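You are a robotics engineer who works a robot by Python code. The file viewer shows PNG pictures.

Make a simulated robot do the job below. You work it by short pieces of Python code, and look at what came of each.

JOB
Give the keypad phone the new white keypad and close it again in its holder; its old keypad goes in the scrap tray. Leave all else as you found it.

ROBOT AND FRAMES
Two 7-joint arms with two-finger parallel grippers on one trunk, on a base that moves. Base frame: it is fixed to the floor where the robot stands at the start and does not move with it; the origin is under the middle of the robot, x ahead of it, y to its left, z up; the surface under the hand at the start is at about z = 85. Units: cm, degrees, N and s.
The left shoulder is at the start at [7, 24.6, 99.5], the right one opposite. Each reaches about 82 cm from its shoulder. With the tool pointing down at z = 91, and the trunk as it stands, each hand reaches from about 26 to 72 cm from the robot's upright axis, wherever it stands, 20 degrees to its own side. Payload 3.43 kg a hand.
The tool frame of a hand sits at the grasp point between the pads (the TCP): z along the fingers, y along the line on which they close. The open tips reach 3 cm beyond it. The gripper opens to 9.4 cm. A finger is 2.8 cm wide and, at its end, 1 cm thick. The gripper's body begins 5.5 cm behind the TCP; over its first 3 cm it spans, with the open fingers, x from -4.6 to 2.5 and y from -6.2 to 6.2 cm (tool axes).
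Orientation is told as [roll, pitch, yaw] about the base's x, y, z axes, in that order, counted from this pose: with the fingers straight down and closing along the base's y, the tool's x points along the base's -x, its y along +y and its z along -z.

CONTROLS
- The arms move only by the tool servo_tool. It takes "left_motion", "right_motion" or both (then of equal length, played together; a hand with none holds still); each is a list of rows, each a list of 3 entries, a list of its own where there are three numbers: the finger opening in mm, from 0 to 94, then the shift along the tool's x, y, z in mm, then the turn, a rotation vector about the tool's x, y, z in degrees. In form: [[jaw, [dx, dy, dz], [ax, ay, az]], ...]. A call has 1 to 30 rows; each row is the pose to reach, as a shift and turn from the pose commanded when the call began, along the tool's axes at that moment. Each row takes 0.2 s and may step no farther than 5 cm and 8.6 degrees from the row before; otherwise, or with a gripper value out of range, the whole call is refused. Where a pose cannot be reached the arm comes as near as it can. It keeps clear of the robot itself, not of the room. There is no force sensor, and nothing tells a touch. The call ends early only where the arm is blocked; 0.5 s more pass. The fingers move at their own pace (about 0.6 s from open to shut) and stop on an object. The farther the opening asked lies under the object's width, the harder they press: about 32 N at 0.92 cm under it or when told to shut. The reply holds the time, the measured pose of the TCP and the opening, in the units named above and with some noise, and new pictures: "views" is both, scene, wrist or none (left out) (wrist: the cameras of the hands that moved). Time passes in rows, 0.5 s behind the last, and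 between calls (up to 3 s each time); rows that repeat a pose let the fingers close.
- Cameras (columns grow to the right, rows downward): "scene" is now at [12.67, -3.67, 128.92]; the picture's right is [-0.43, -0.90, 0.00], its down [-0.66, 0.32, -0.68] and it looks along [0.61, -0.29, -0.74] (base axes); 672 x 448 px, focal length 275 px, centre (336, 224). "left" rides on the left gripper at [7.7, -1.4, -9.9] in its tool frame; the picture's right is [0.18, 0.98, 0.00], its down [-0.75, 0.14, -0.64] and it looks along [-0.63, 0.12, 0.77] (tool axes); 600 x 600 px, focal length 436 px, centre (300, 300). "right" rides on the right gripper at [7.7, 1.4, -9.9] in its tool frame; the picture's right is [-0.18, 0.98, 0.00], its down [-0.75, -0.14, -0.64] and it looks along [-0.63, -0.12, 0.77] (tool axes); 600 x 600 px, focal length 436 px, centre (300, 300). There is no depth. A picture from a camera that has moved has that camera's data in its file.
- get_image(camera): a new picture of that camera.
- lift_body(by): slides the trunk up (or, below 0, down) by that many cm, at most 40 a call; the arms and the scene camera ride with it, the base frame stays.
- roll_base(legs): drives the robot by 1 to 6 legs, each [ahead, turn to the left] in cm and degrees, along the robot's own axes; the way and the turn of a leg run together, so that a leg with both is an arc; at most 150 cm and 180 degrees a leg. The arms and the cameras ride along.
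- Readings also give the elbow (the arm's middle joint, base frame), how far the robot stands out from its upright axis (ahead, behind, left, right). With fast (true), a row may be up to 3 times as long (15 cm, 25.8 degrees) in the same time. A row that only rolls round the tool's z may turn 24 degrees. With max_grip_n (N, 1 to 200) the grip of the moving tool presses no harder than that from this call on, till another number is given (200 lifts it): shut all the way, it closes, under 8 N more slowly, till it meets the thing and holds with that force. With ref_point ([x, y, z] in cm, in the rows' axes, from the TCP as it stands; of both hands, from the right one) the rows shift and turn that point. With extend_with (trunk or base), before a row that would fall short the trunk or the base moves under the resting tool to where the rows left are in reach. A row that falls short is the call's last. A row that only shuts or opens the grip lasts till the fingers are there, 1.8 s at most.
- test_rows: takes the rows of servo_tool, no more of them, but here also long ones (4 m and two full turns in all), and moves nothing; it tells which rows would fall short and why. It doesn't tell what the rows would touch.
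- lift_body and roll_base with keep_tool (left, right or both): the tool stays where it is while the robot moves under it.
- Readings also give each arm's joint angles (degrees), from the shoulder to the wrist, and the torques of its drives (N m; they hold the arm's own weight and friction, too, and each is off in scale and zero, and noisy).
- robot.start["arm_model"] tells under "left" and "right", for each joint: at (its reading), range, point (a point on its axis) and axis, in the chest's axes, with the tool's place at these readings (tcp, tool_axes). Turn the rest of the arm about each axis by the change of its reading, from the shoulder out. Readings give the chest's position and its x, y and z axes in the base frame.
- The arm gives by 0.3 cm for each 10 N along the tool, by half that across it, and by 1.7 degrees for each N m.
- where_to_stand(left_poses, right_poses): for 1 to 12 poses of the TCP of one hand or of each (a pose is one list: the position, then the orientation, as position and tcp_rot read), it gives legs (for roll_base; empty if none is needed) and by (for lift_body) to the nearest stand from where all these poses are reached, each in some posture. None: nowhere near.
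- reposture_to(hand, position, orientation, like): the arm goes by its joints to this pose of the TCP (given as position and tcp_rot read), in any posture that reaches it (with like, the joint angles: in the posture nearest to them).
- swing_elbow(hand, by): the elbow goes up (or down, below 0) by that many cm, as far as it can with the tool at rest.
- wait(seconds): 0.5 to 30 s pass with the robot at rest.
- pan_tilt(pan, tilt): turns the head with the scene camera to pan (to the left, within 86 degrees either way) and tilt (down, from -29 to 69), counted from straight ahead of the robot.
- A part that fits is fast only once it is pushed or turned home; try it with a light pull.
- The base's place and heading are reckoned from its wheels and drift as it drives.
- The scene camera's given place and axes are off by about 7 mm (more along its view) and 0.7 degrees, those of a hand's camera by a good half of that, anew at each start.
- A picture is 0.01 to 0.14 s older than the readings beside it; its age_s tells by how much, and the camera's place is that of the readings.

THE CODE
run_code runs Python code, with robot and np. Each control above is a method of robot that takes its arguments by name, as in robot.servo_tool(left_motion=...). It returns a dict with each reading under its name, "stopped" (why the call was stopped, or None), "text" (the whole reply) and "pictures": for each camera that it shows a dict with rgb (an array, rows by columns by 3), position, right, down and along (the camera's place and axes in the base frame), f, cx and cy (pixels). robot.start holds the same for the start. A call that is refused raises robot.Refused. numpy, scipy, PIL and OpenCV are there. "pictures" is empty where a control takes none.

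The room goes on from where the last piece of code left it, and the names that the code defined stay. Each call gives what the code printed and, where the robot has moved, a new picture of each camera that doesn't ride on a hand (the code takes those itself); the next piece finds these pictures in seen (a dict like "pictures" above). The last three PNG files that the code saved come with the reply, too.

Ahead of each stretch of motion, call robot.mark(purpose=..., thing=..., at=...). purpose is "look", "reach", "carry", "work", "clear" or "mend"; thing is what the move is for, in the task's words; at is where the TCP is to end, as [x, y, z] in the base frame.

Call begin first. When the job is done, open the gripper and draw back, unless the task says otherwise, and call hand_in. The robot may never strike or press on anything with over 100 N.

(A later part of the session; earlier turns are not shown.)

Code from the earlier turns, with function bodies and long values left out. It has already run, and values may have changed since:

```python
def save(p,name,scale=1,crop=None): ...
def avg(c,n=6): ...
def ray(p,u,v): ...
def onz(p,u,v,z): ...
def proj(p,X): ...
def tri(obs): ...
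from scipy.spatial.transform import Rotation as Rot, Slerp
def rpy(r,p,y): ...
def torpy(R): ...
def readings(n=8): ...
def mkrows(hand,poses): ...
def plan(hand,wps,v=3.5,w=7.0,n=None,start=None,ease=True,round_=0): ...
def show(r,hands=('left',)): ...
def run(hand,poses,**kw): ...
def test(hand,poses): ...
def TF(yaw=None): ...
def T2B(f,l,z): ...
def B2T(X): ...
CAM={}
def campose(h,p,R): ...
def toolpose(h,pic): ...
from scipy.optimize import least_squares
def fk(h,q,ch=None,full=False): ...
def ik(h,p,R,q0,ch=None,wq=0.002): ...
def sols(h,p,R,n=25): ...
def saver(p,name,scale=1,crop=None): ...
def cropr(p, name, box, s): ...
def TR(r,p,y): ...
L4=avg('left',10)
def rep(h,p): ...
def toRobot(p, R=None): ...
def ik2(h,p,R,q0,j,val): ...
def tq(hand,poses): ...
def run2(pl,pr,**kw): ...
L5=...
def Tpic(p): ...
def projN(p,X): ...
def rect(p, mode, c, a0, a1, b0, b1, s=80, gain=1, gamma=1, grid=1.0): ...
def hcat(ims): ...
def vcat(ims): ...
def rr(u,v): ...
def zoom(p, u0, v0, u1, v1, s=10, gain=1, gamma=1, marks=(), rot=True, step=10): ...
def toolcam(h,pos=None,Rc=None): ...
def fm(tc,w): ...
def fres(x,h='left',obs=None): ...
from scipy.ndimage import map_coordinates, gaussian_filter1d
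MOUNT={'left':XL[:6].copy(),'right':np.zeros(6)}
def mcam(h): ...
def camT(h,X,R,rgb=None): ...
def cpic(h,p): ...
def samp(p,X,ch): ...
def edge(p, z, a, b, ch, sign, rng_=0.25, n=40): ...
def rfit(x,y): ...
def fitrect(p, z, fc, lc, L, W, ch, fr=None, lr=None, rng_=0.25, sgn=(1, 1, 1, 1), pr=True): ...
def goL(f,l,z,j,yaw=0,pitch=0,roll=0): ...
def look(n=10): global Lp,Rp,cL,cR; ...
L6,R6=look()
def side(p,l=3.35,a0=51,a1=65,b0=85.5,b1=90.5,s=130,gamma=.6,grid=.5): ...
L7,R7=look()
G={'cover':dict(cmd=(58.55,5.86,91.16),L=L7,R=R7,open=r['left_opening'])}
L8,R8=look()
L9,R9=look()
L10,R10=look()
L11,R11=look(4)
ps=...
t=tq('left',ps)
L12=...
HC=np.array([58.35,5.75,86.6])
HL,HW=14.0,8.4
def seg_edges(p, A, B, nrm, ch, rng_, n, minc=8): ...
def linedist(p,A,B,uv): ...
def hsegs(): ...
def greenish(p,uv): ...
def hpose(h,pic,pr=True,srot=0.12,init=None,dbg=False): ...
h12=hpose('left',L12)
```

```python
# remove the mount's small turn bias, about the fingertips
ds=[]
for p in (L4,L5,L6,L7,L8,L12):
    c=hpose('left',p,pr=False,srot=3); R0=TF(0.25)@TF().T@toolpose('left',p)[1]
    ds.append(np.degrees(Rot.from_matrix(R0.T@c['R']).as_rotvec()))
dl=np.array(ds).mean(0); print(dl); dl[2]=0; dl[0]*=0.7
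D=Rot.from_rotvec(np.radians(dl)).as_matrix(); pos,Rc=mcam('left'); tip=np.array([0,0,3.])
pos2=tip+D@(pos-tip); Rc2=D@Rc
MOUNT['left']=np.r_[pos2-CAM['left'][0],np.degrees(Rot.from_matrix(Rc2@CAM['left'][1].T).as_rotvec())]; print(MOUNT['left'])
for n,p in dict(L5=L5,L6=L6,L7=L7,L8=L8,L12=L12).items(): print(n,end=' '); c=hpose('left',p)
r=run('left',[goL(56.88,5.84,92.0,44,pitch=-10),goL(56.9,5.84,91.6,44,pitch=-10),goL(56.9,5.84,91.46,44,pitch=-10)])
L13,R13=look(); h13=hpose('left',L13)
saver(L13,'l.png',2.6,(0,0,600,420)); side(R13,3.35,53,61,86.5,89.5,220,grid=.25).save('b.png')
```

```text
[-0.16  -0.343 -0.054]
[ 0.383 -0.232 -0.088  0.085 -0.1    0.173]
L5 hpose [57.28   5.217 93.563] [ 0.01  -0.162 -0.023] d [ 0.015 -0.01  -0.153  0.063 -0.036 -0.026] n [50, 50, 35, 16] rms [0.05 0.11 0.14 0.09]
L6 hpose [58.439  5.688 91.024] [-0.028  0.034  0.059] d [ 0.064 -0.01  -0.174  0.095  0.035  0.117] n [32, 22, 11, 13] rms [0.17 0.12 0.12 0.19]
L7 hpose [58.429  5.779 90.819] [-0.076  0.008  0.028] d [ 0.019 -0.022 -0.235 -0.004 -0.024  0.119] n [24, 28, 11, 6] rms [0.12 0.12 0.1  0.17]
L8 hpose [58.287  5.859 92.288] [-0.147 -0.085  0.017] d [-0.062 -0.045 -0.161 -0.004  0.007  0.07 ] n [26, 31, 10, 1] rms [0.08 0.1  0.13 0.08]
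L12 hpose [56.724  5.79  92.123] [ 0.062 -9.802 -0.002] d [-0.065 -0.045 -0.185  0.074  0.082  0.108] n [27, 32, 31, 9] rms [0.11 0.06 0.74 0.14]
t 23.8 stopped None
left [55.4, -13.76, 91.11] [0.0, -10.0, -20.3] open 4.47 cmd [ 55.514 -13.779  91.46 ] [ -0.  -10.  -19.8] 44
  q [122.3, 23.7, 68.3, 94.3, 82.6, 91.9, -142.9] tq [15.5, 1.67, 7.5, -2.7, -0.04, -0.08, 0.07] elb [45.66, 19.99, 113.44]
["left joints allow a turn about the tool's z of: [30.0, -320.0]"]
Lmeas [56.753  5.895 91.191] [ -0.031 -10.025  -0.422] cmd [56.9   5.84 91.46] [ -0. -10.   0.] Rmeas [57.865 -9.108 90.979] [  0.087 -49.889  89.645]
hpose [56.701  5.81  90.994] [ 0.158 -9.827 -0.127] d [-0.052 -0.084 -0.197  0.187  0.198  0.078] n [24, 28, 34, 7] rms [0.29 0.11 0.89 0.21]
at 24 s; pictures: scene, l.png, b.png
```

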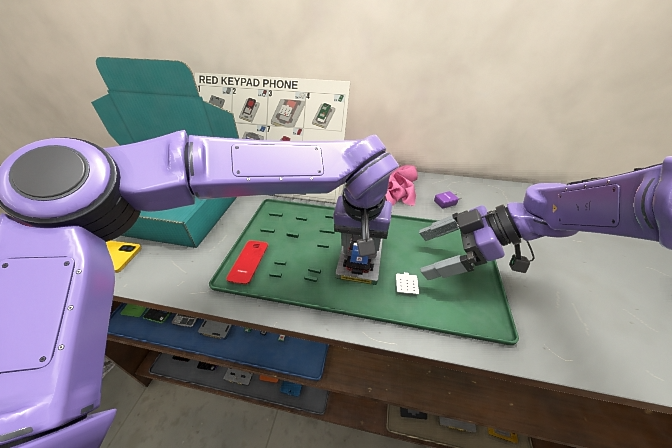

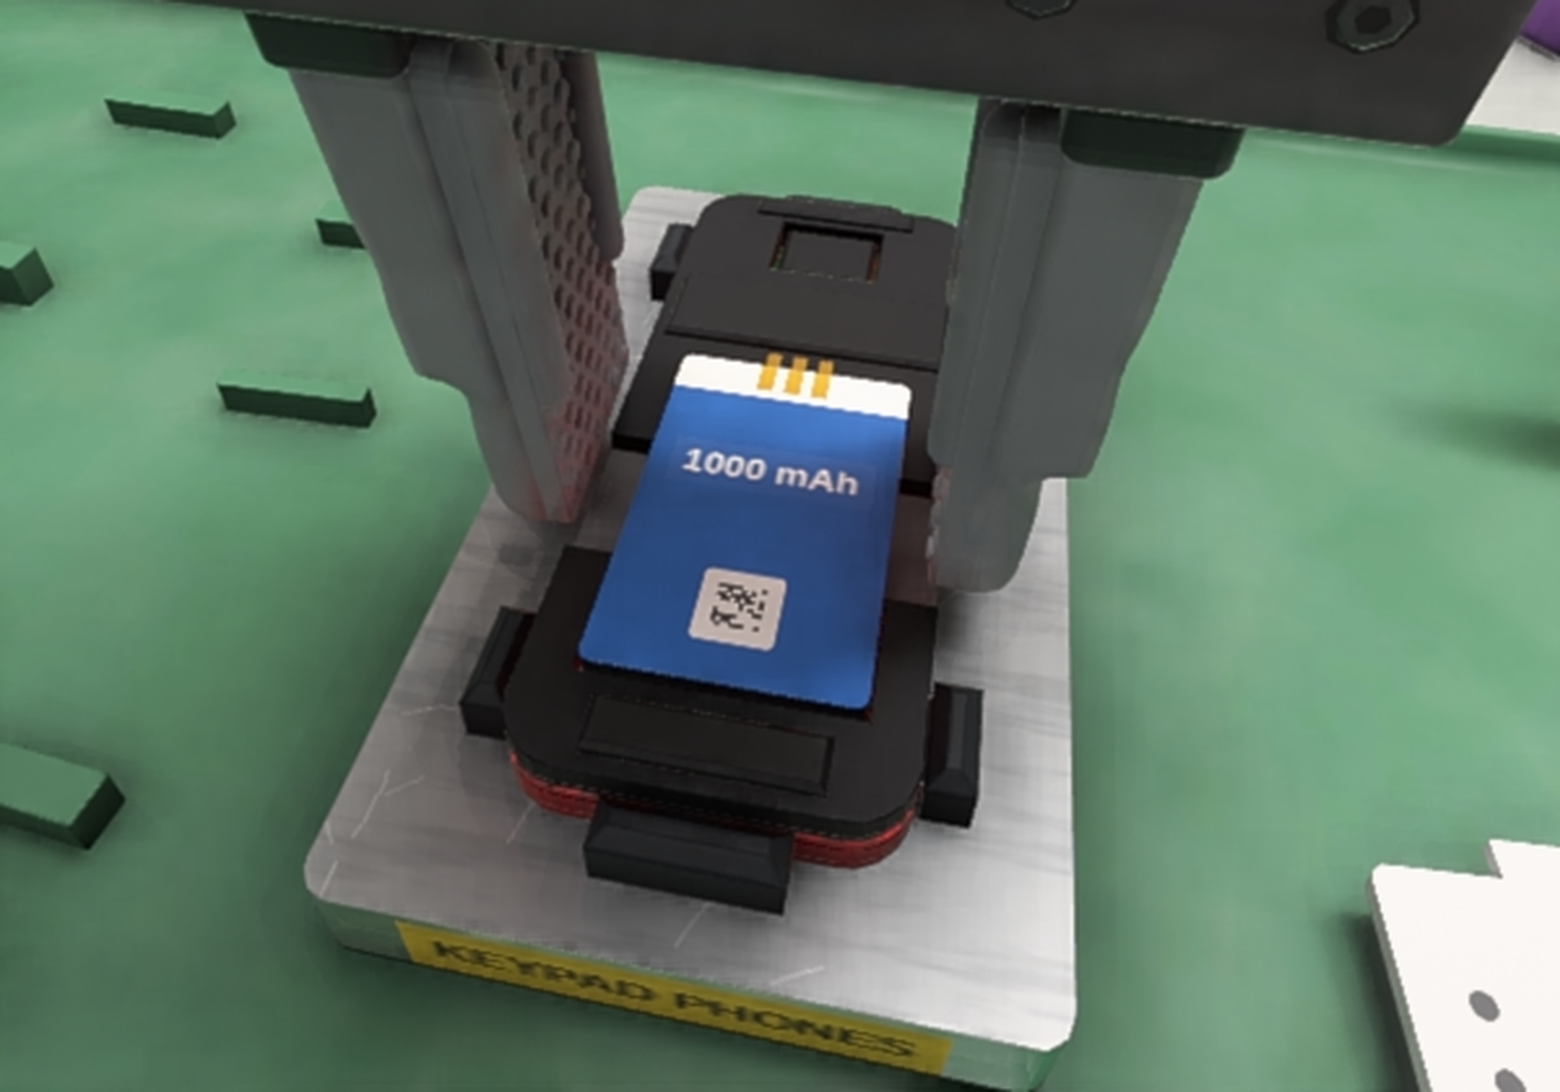

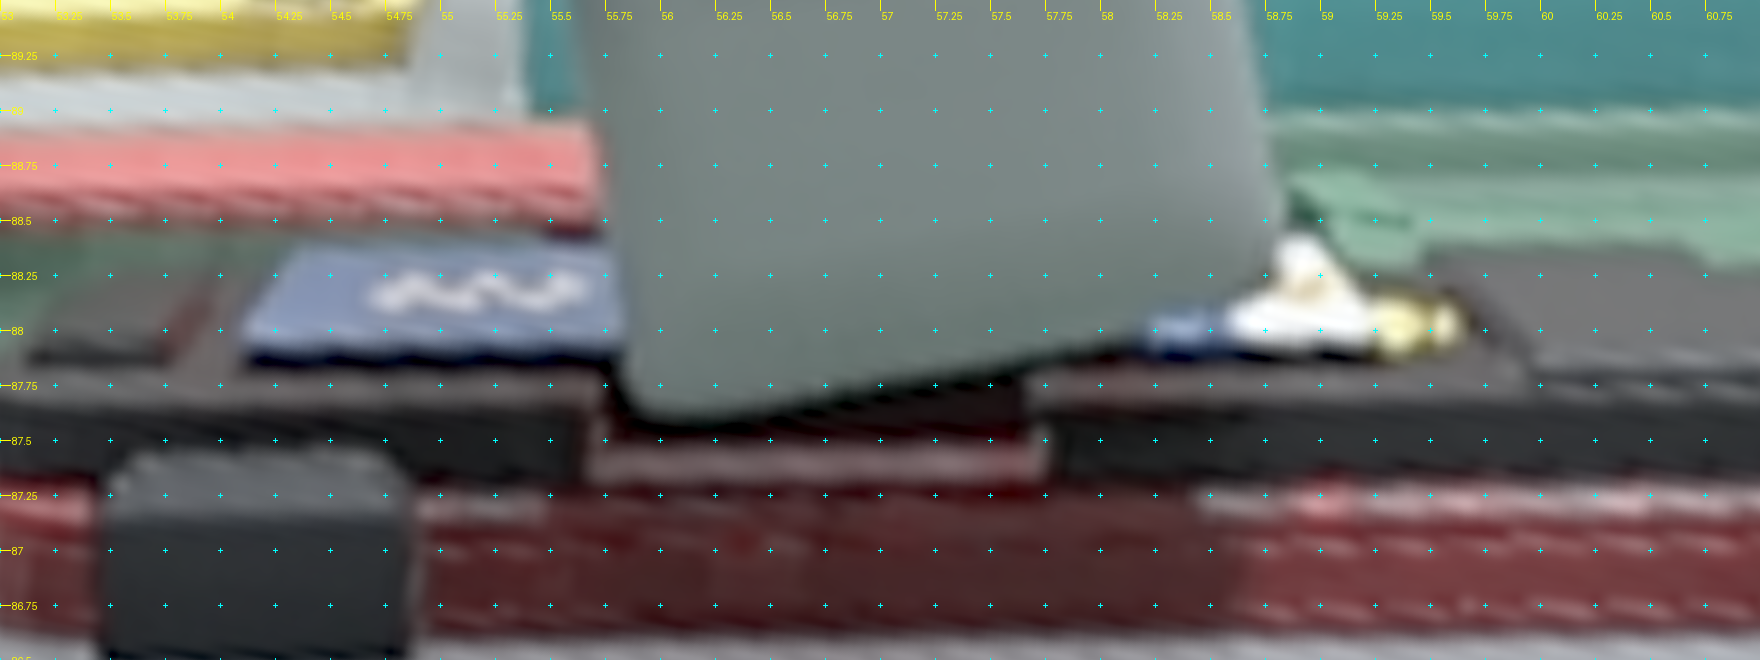

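```python
r=run('left',[goL(56.98,5.82,91.34,44,pitch=-10),goL(56.98,5.82,91.34,0,pitch=-10)],max_grip_n=18)
L14,R14=look(); h14=hpose('left',L14); G['batt']=dict(cmd=(56.98,5.82,91.34),L=L14,R=R14,open=r['left_opening'])
saver(L14,'l.png',2.6,(0,0,600,420)); side(R14,4.05,53,61,86.5,89.5,220,grid=.25).save('b.png')
```

```text
t 24.7 stopped None
left [55.5, -13.8, 91.05] [0.0, -9.9, -20.3] open 3.3 cmd [ 55.583 -13.825  91.34 ] [ -0.  -10.  -19.8] 0
  q [122.2, 23.6, 68.3, 94.0, 82.6, 91.9, -143.1] tq [15.43, 1.34, 7.5, -3.27, -0.09, 0.02, 0.09] elb [45.64, 20.1, 113.48]
["left joints allow a turn about the tool's z of: [30.0, -320.0]"]
Lmeas [56.899  5.744 91.144] [-0.071 -9.862 -0.376] cmd [56.98  5.82 91.34] [ -0. -10.   0.] Rmeas [57.86  -9.121 90.972] [  0.09  -49.899  89.638]
hpose [56.826  5.791 90.959] [ 0.286 -9.78  -0.058] d [-0.073  0.047 -0.185  0.352  0.081  0.129] n [25, 39, 34, 6] rms [0.17 0.13 0.85 0.14]
at 25 s; pictures: scene, l.png, b.png
```

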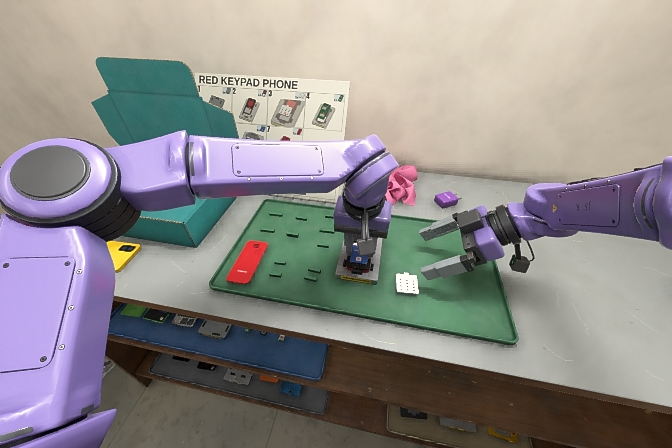

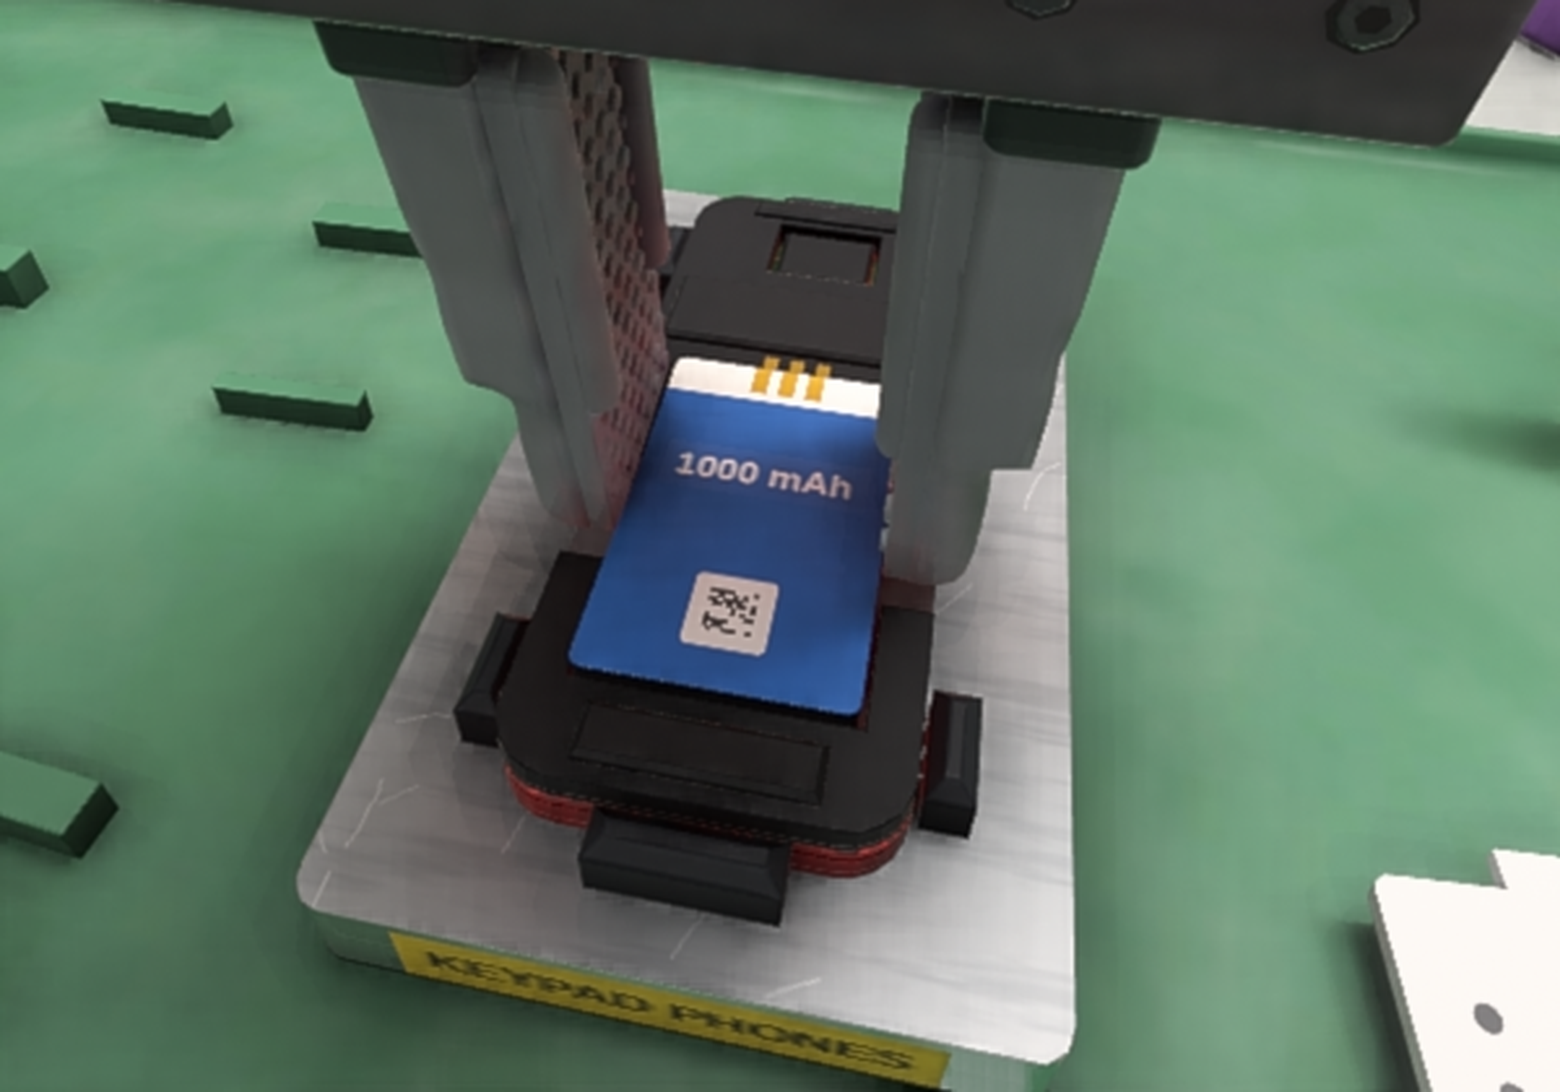

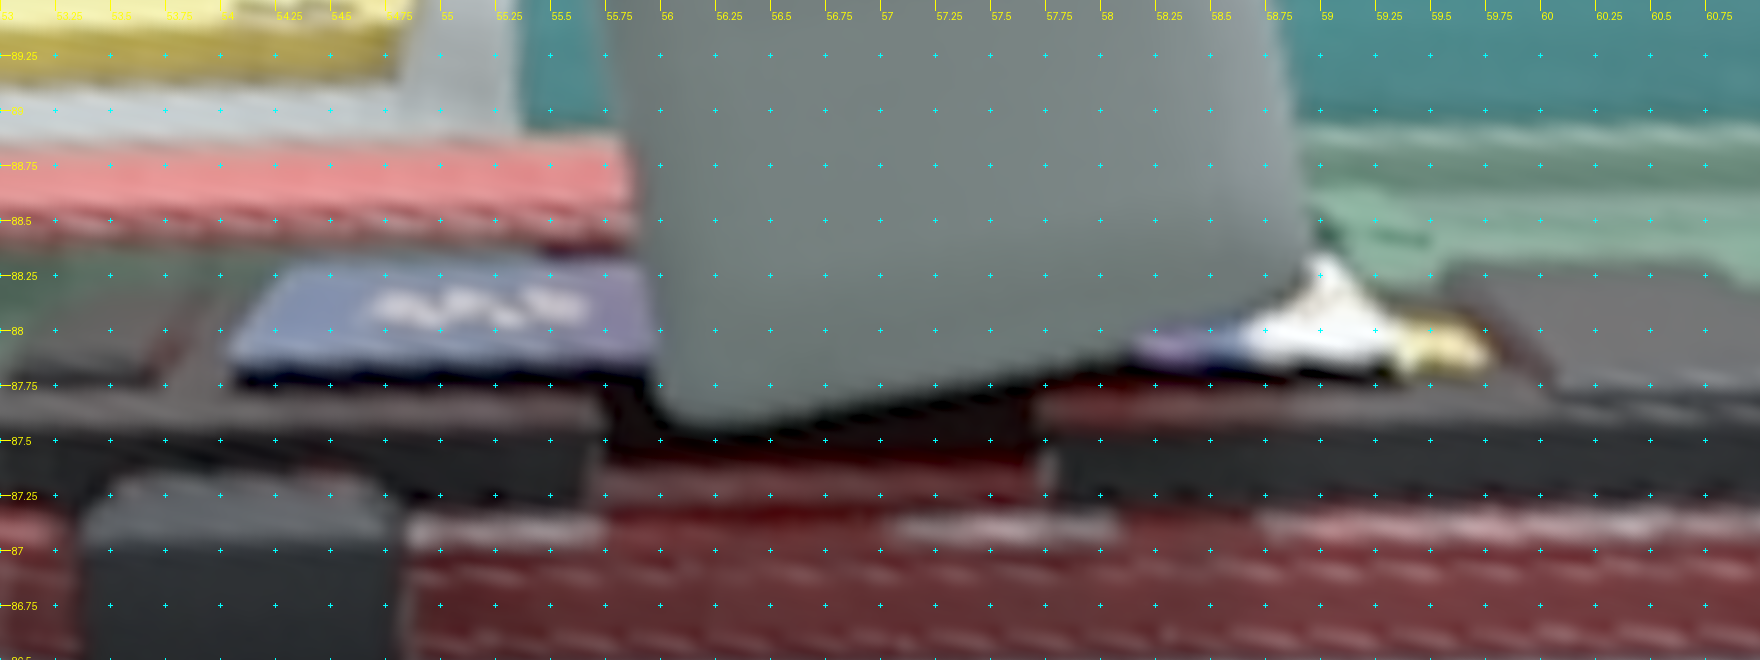

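```python
robot.mark(purpose='work',thing='battery, lifted out of its bay',at=T2B(56.98,5.82,92.9).round(1).tolist())
r=run('left',[goL(56.98,5.82,91.34+d,0,pitch=-10) for d in (0.12,0.3,0.55,0.9,1.3,1.5)])
L15,R15=look(); h15=hpose('left',L15)
saver(L15,'l.png',2.6,(0,0,600,420)); side(R15).save('b.png')
```

```text
t 26.4 stopped None
left [55.52, -13.82, 92.59] [-0.1, -9.9, -20.2] open 3.32 cmd [ 55.583 -13.825  92.84 ] [ -0.  -10.  -19.8] 0
  q [123.5, 23.2, 68.8, 92.7, 83.5, 93.6, -144.7] tq [16.58, 0.74, 7.8, -3.5, 0.03, 0.07, 0.06] elb [45.3, 20.02, 113.83]
["left joints allow a turn about the tool's z of: [20.0, -320.0]"]
Lmeas [56.907  5.751 92.571] [-0.076 -9.842 -0.295] cmd [56.98  5.82 92.84] [ -0. -10.   0.] Rmeas [57.865 -9.108 90.97 ] [  0.097 -49.893  89.635]
hpose [56.922  5.779 92.477] [-0.236 -9.755  0.138] d [ 0.016  0.028 -0.094 -0.157  0.087  0.155] n [27, 37, 24, 7] rms [0.09 0.15 0.64 0.16]
at 26 s; pictures: scene, l.png, b.png
```

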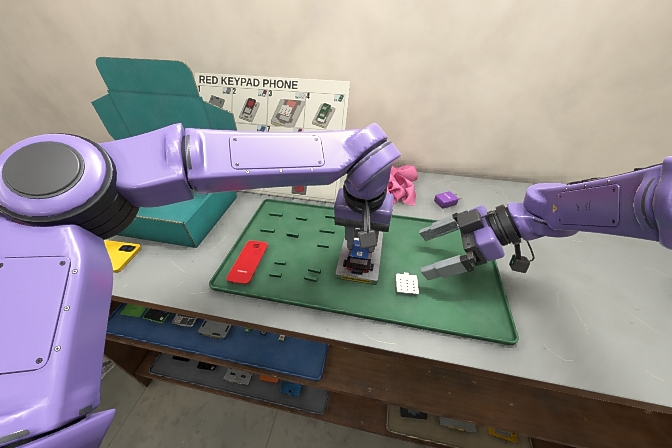

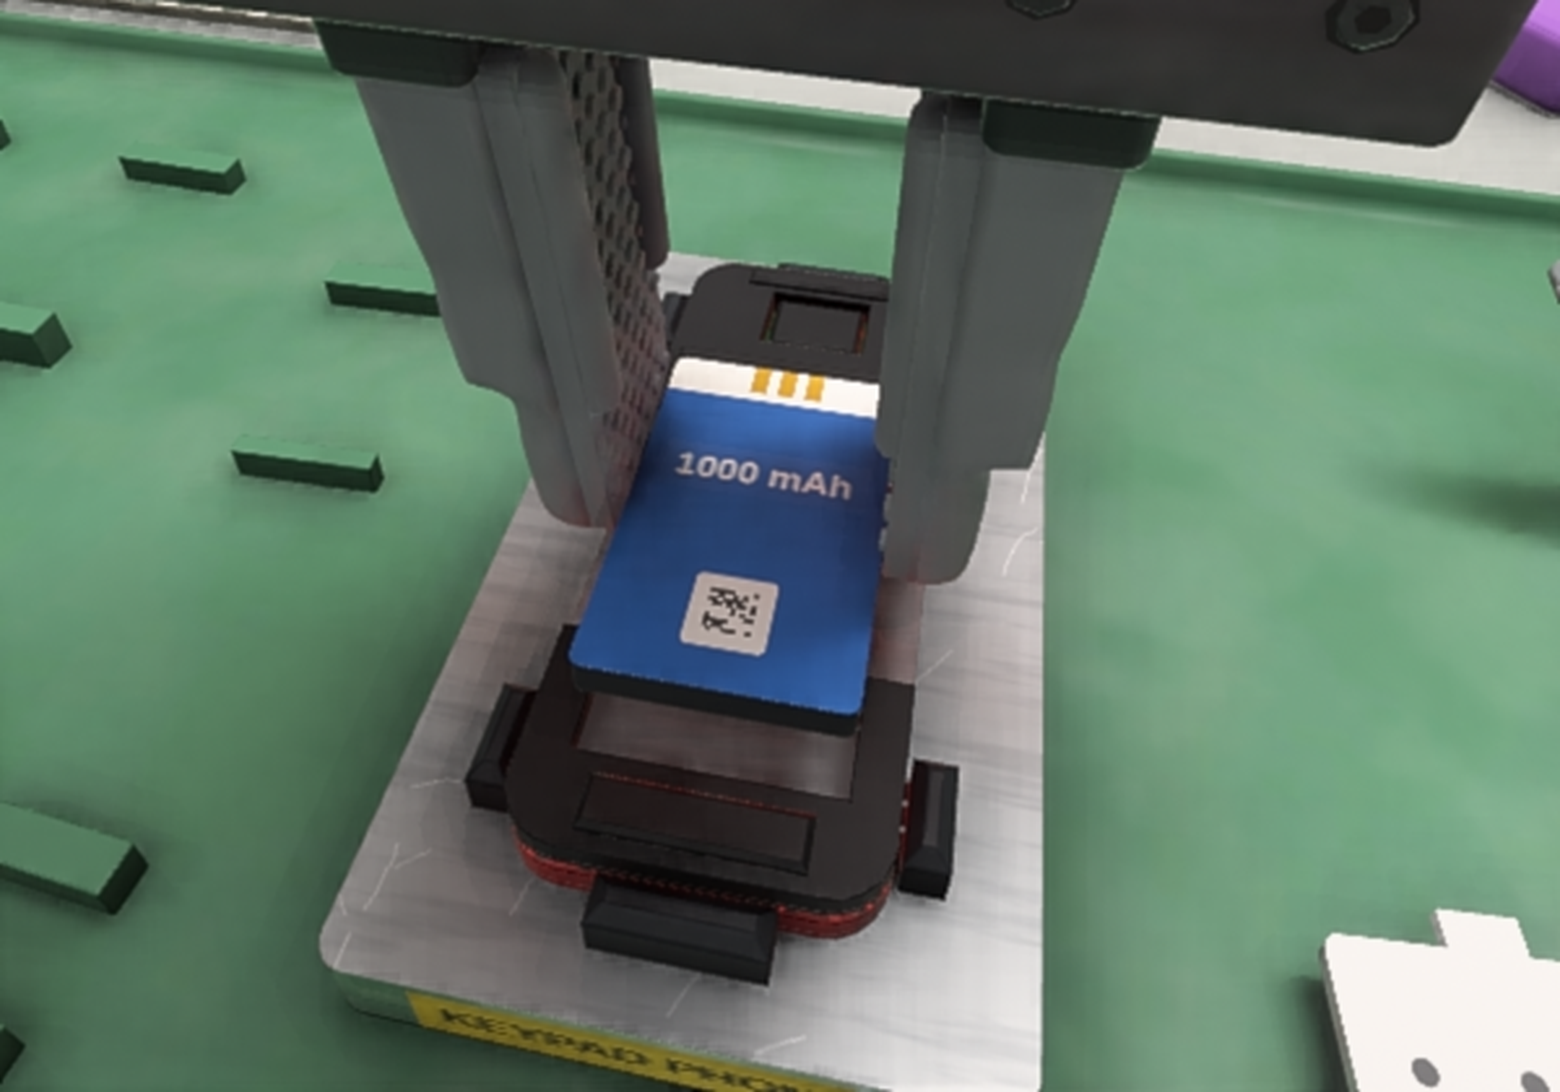

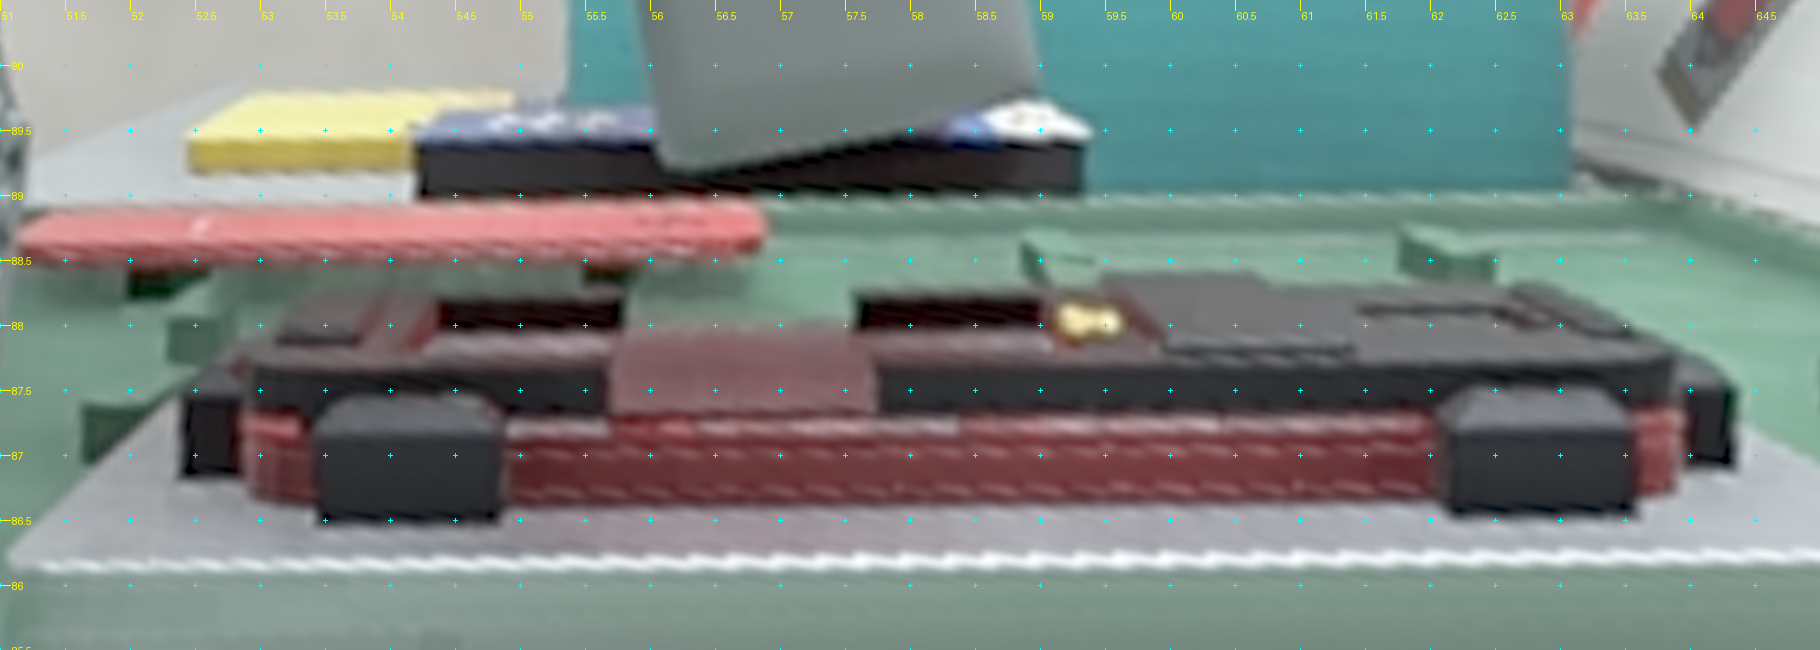

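```python
robot.mark(purpose='carry',thing='battery to its rest on the mat',at=T2B(51.6,21.92,89.75).round(1).tolist())
ps=plan('left',[goL(56.5,7.5,93.6,0,pitch=-10),goL(52,20.5,92.6,0,pitch=-10,yaw=2),goL(51.6,21.92,90.3,0,pitch=-10,yaw=2)],v=3,round_=0.6)
t=tq('left',ps); print(t)
if t.startswith('every'):
    r=run('left',ps); L16,R16=look()
    saver(L16,'l.png',2.0,(0,0,600,420)); vcat([side(R16,20.2,45,58,84,89,130),side(R15,20.7,45,58,84,89,130)]).save('b.png')
    rect(cL,'top',85.8,12,32,44,60,60).save('a.png')
```

```text
every row is in reach
t 28.6 stopped None
left [55.86, 3.39, 89.92] [-0.2, -9.8, -18.3] open 3.32 cmd [55.975  3.145 90.3  ] [ -0.  -10.  -17.8] 0.0
  q [131.7, 55.8, 59.4, 117.9, 75.2, 95.0, -150.6] tq [11.92, -2.91, 7.65, -2.01, -0.06, -0.11, 0.12] elb [41.6, 35.76, 110.83]
["left joints allow a turn about the tool's z of: [20.0, -330.0]"]
Lmeas [51.388 22.13  90.033] [-0.195 -9.809  1.562] cmd [51.6  21.92 90.3 ] [ -0. -10.   2.] Rmeas [57.865 -9.108 90.97 ] [  0.097 -49.893  89.635]
at 29 s; pictures: scene, l.png, b.png, a.png
```

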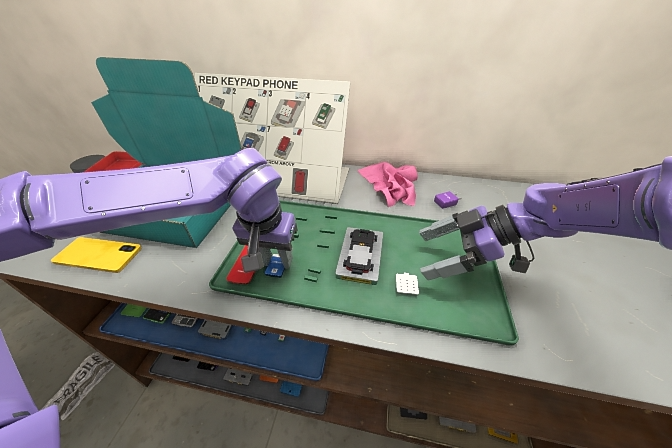

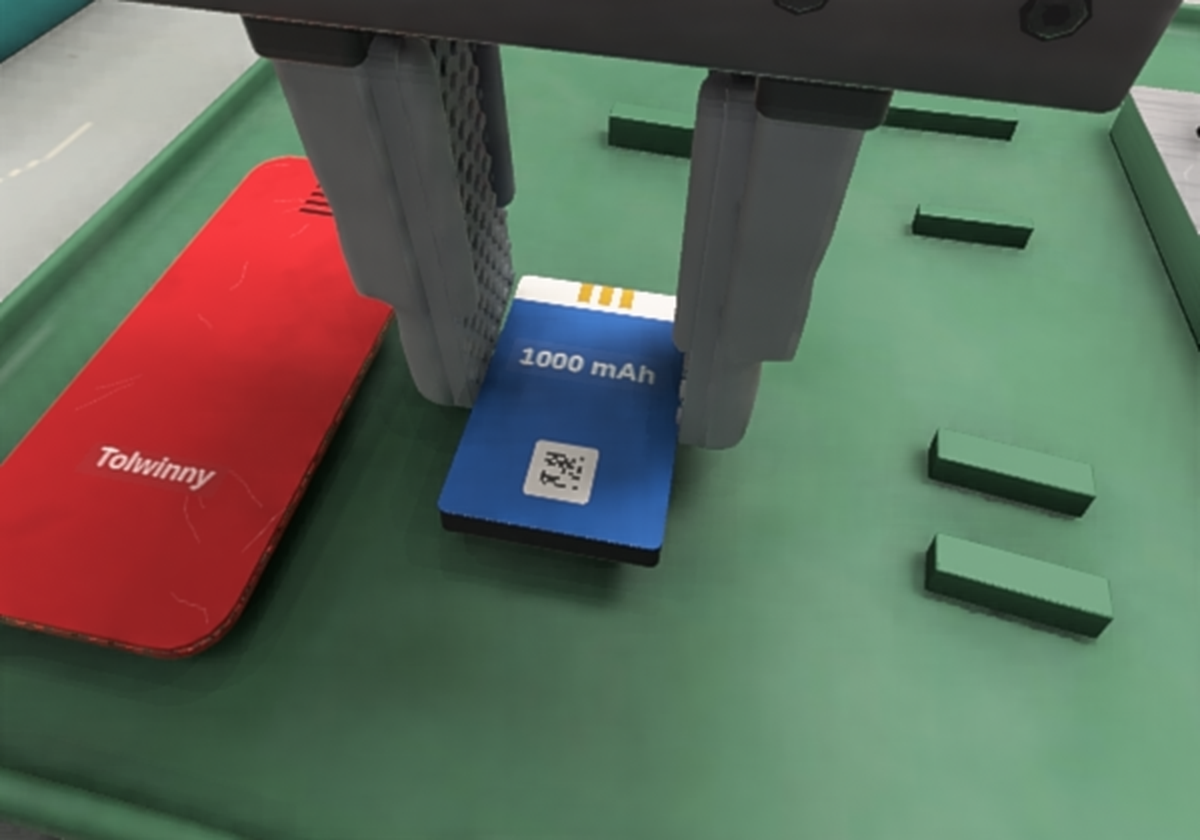

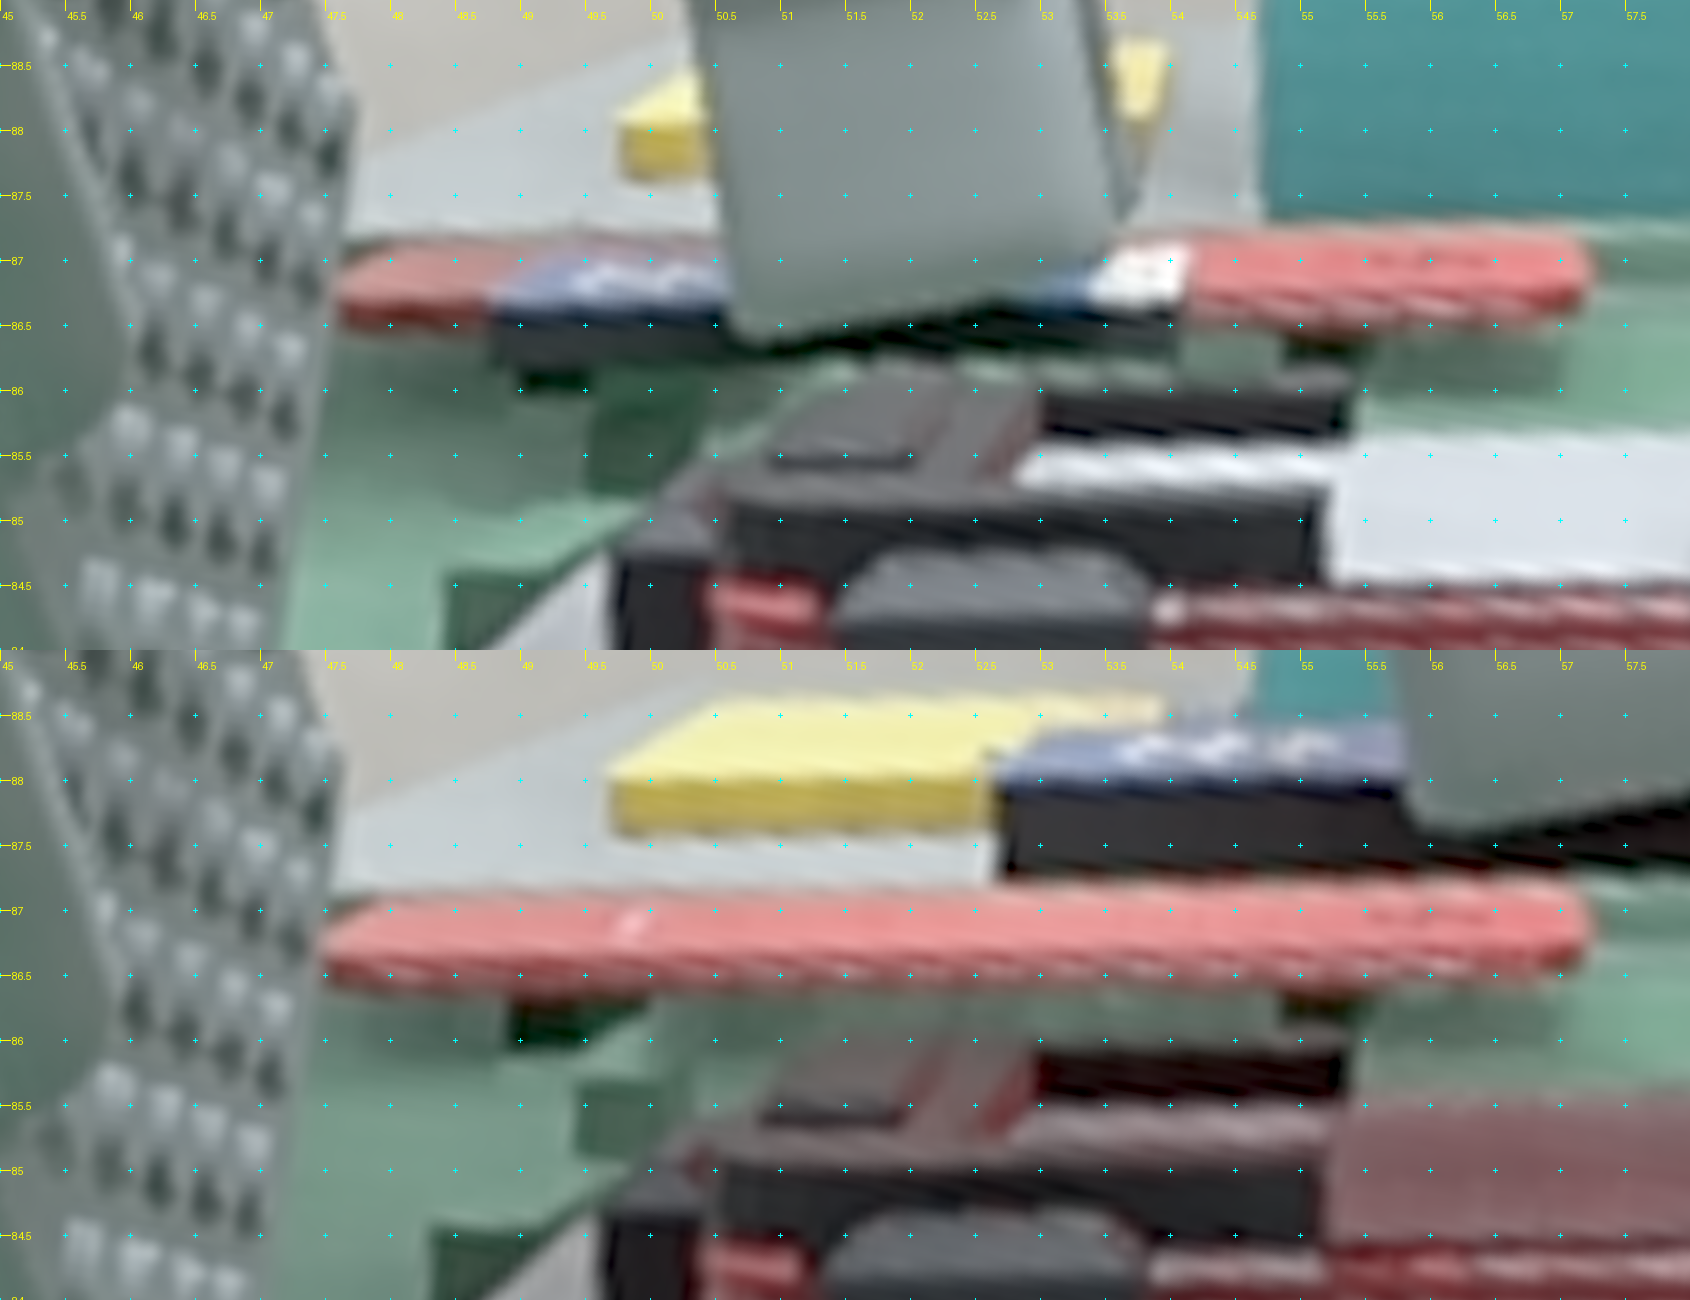

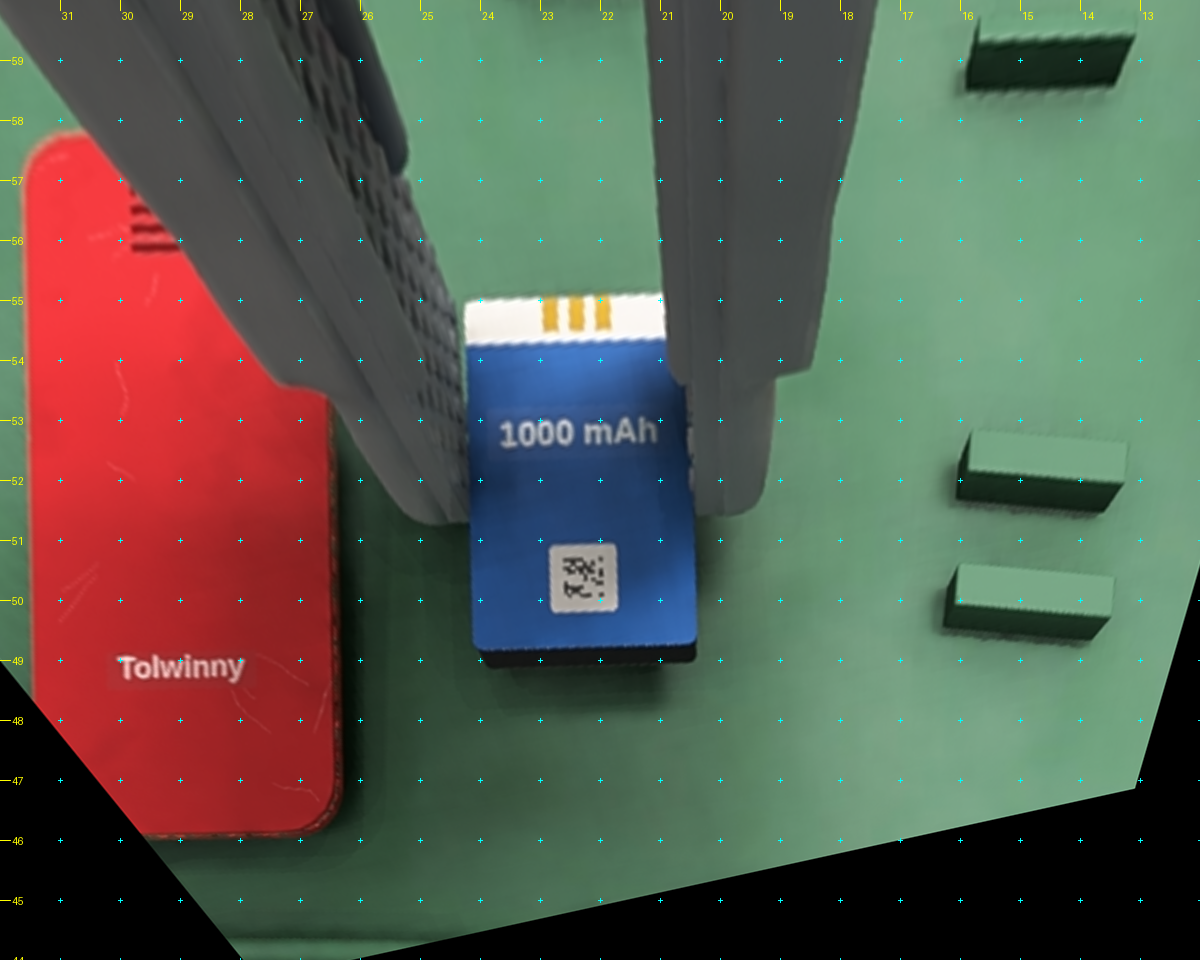

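```python
r=run('left',[goL(51.6,21.9,89.95,0,pitch=-10,yaw=2),goL(51.6,21.9,89.78,0,pitch=-10,yaw=2),goL(51.6,21.9,89.78,0,pitch=-10,yaw=2),goL(51.6,21.9,89.78,43,pitch=-10,yaw=2)])
L17,R17=look(6); G['batt']['rest']=(51.6,21.9,89.78,2); G['batt']['Lopen']=L17; G['batt']['Ropen']=R17
hcat([zoom(L16,220,100,420,330,4),zoom(L17,220,100,420,330,4)]).save('a.png')
side(R17,20.2,45,58,84,89,130).save('b.png')
```

```text
t 29.8 stopped None
left [55.81, 3.24, 89.44] [-0.1, -9.8, -18.3] open 4.3 cmd [55.968  3.126 89.78 ] [ -0.  -10.  -17.8] 43
  q [131.2, 55.8, 59.2, 118.1, 74.8, 94.4, -150.1] tq [12.39, -2.6, 7.92, -1.87, -0.04, -0.07, 0.08] elb [41.44, 35.92, 110.65]
["left joints allow a turn about the tool's z of: [20.0, -330.0]"]
Lmeas [51.448 22.078 89.51 ] [-0.107 -9.779  1.53 ] cmd [51.6  21.9  89.78] [ -0. -10.   2.] Rmeas [57.86  -9.099 90.968] [  0.101 -49.884  89.64 ]
at 30 s; pictures: scene, a.png, b.png
```

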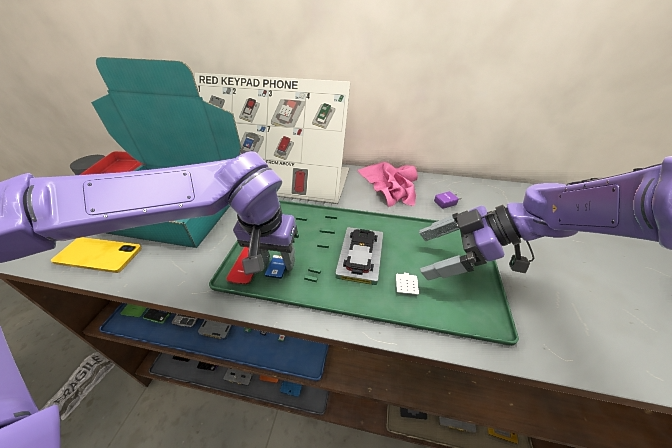

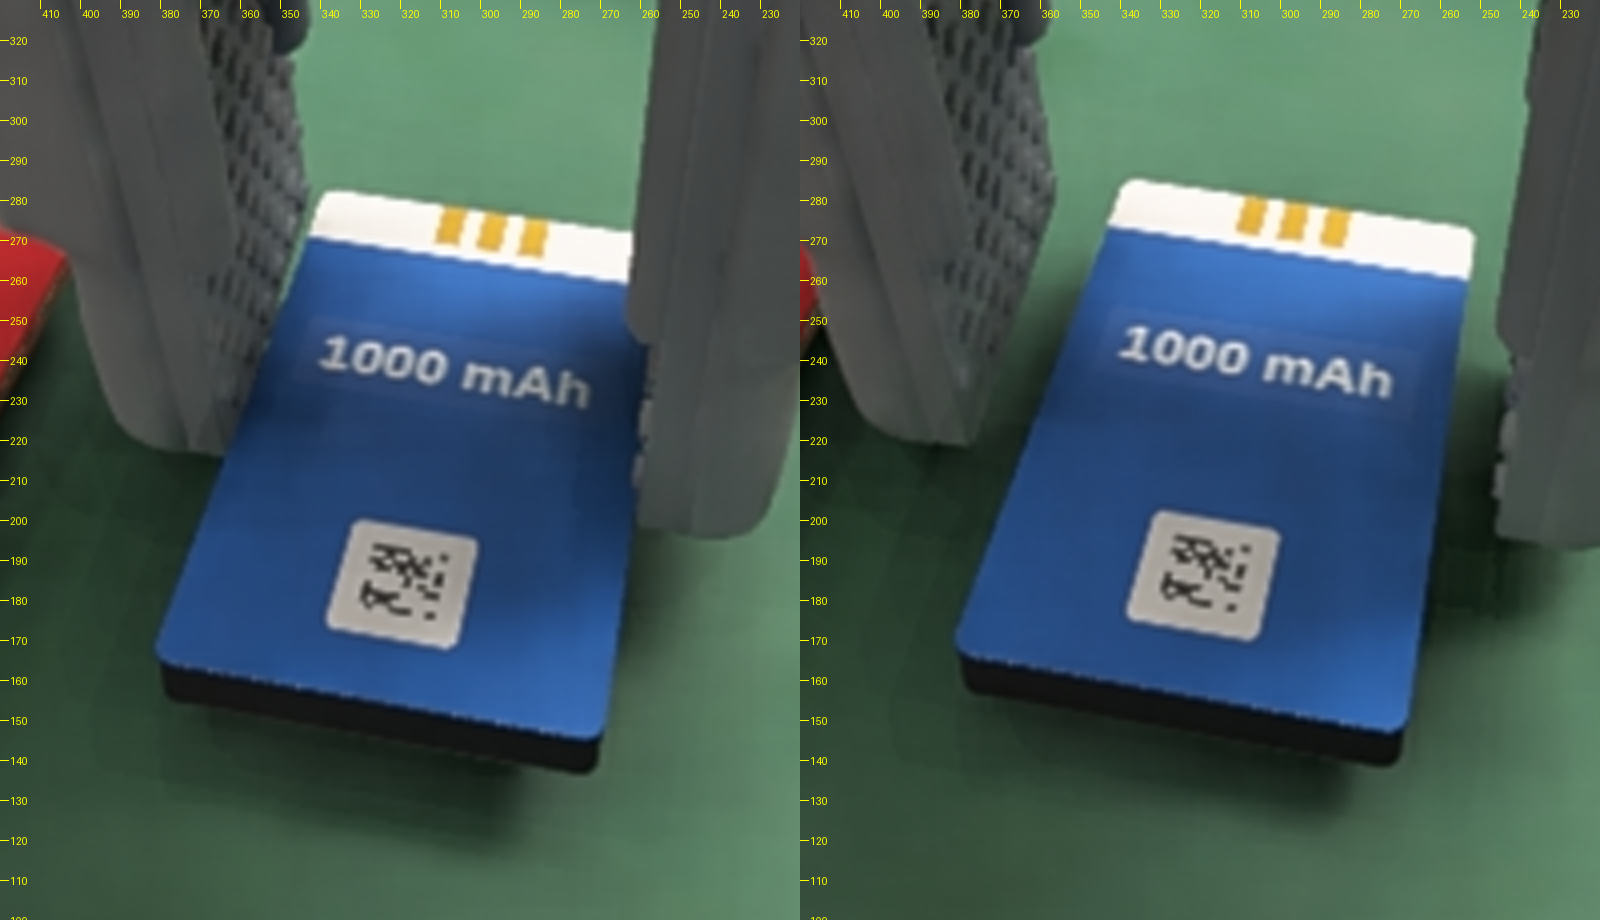

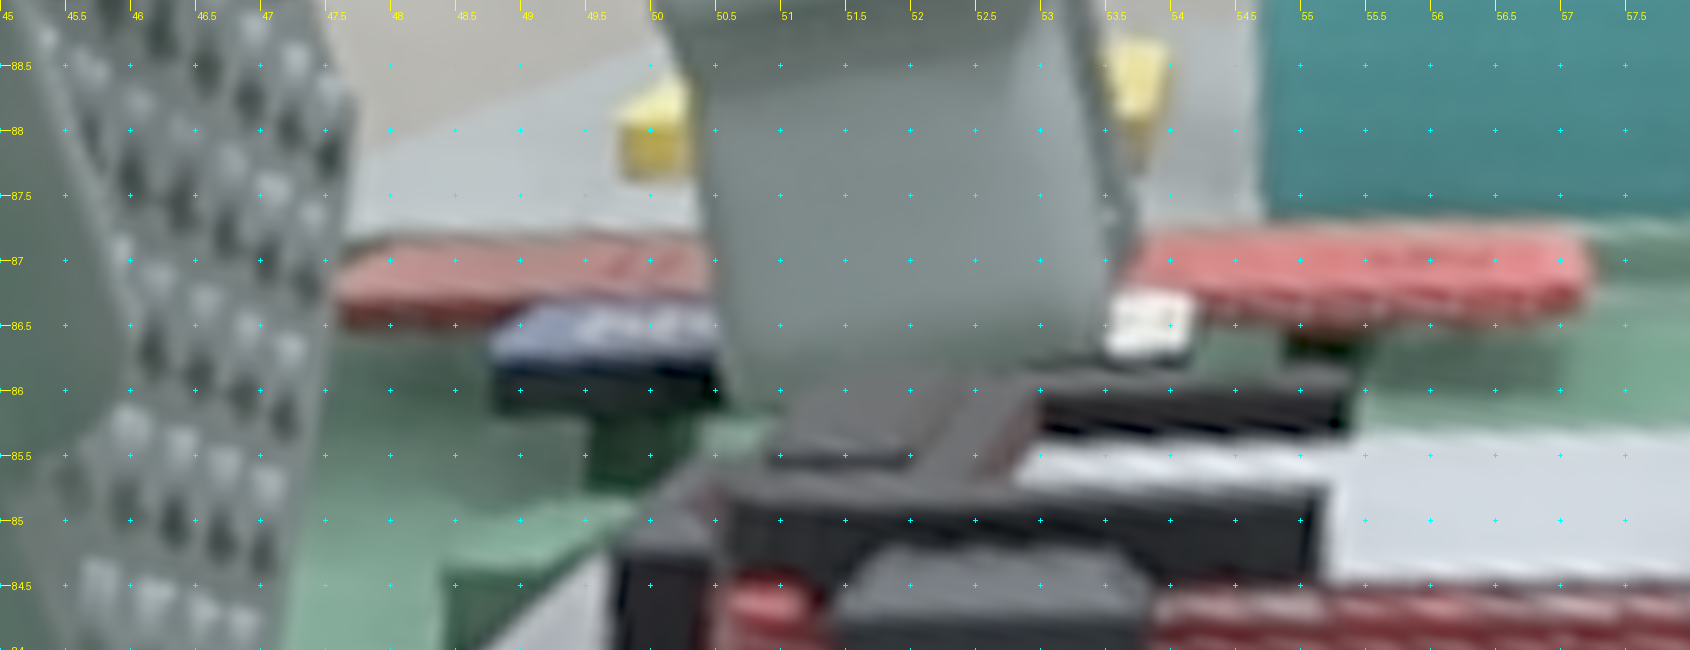

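```python
robot.mark(purpose='reach',thing='middle frame of the phone',at=T2B(58.85,5.83,90.9).round(1).tolist())
ps=plan('left',[goL(51.6,21.9,91.8,43,pitch=-10,yaw=2),goL(52.8,19,93.6,46,pitch=-8,yaw=2),goL(58.4,7,93.6,57),goL(58.85,5.83,92.2,57)],v=3.2,round_=0.45)
print([B2T(p[0]).round(1).tolist() for p in ps]); t=tq('left',ps); print(t)
if t.startswith('every'):
    r=run('left',ps); L18,R18=look(); h18=hpose('left',L18)
    saver(L18,'l.png',2.6,(0,0,600,420)); side(R18).save('b.png'); rect(h18,'top',87.7,1,10.5,51,66,80,gamma=.6).save('a.png')
```

```text
[[51.6, 21.8, 91.0], [52.3, 20.3, 92.8], [53.5, 17.6, 93.6], [54.8, 14.7, 93.6], [56.2, 11.8, 93.6], [57.5, 8.9, 93.6], [58.5, 6.7, 93.1], [58.8, 5.8, 92.2]]
every row is in reach
t 31.9 stopped None
left [57.01, -14.42, 92.0] [0.0, -0.1, -19.9] open 5.69 cmd [ 57.346 -14.449  92.2  ] [  0.    0.  -19.8] 57.0
  q [120.3, 17.9, 67.4, 79.7, 89.0, 101.5, -156.6] tq [16.97, 1.27, 7.7, -2.85, 0.04, 0.06, 0.1] elb [45.8, 16.83, 113.0]
["left joints allow a turn about the tool's z of: [10.0, -330.0]"]
Lmeas [58.472  5.771 92.297] [ 0.037 -0.049  0.009] cmd [58.85  5.83 92.2 ] [0. 0. 0.] Rmeas [57.872 -9.095 90.974] [  0.083 -49.865  89.643]
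hpose [58.536  5.68  91.958] [ 0.104 -0.008  0.263] d [ 0.064 -0.091 -0.339  0.067  0.041  0.003] n [33, 23, 6, 30] rms [0.06 0.14 0.05 0.1 ]
at 32 s; pictures: scene, l.png, b.png, a.png
```

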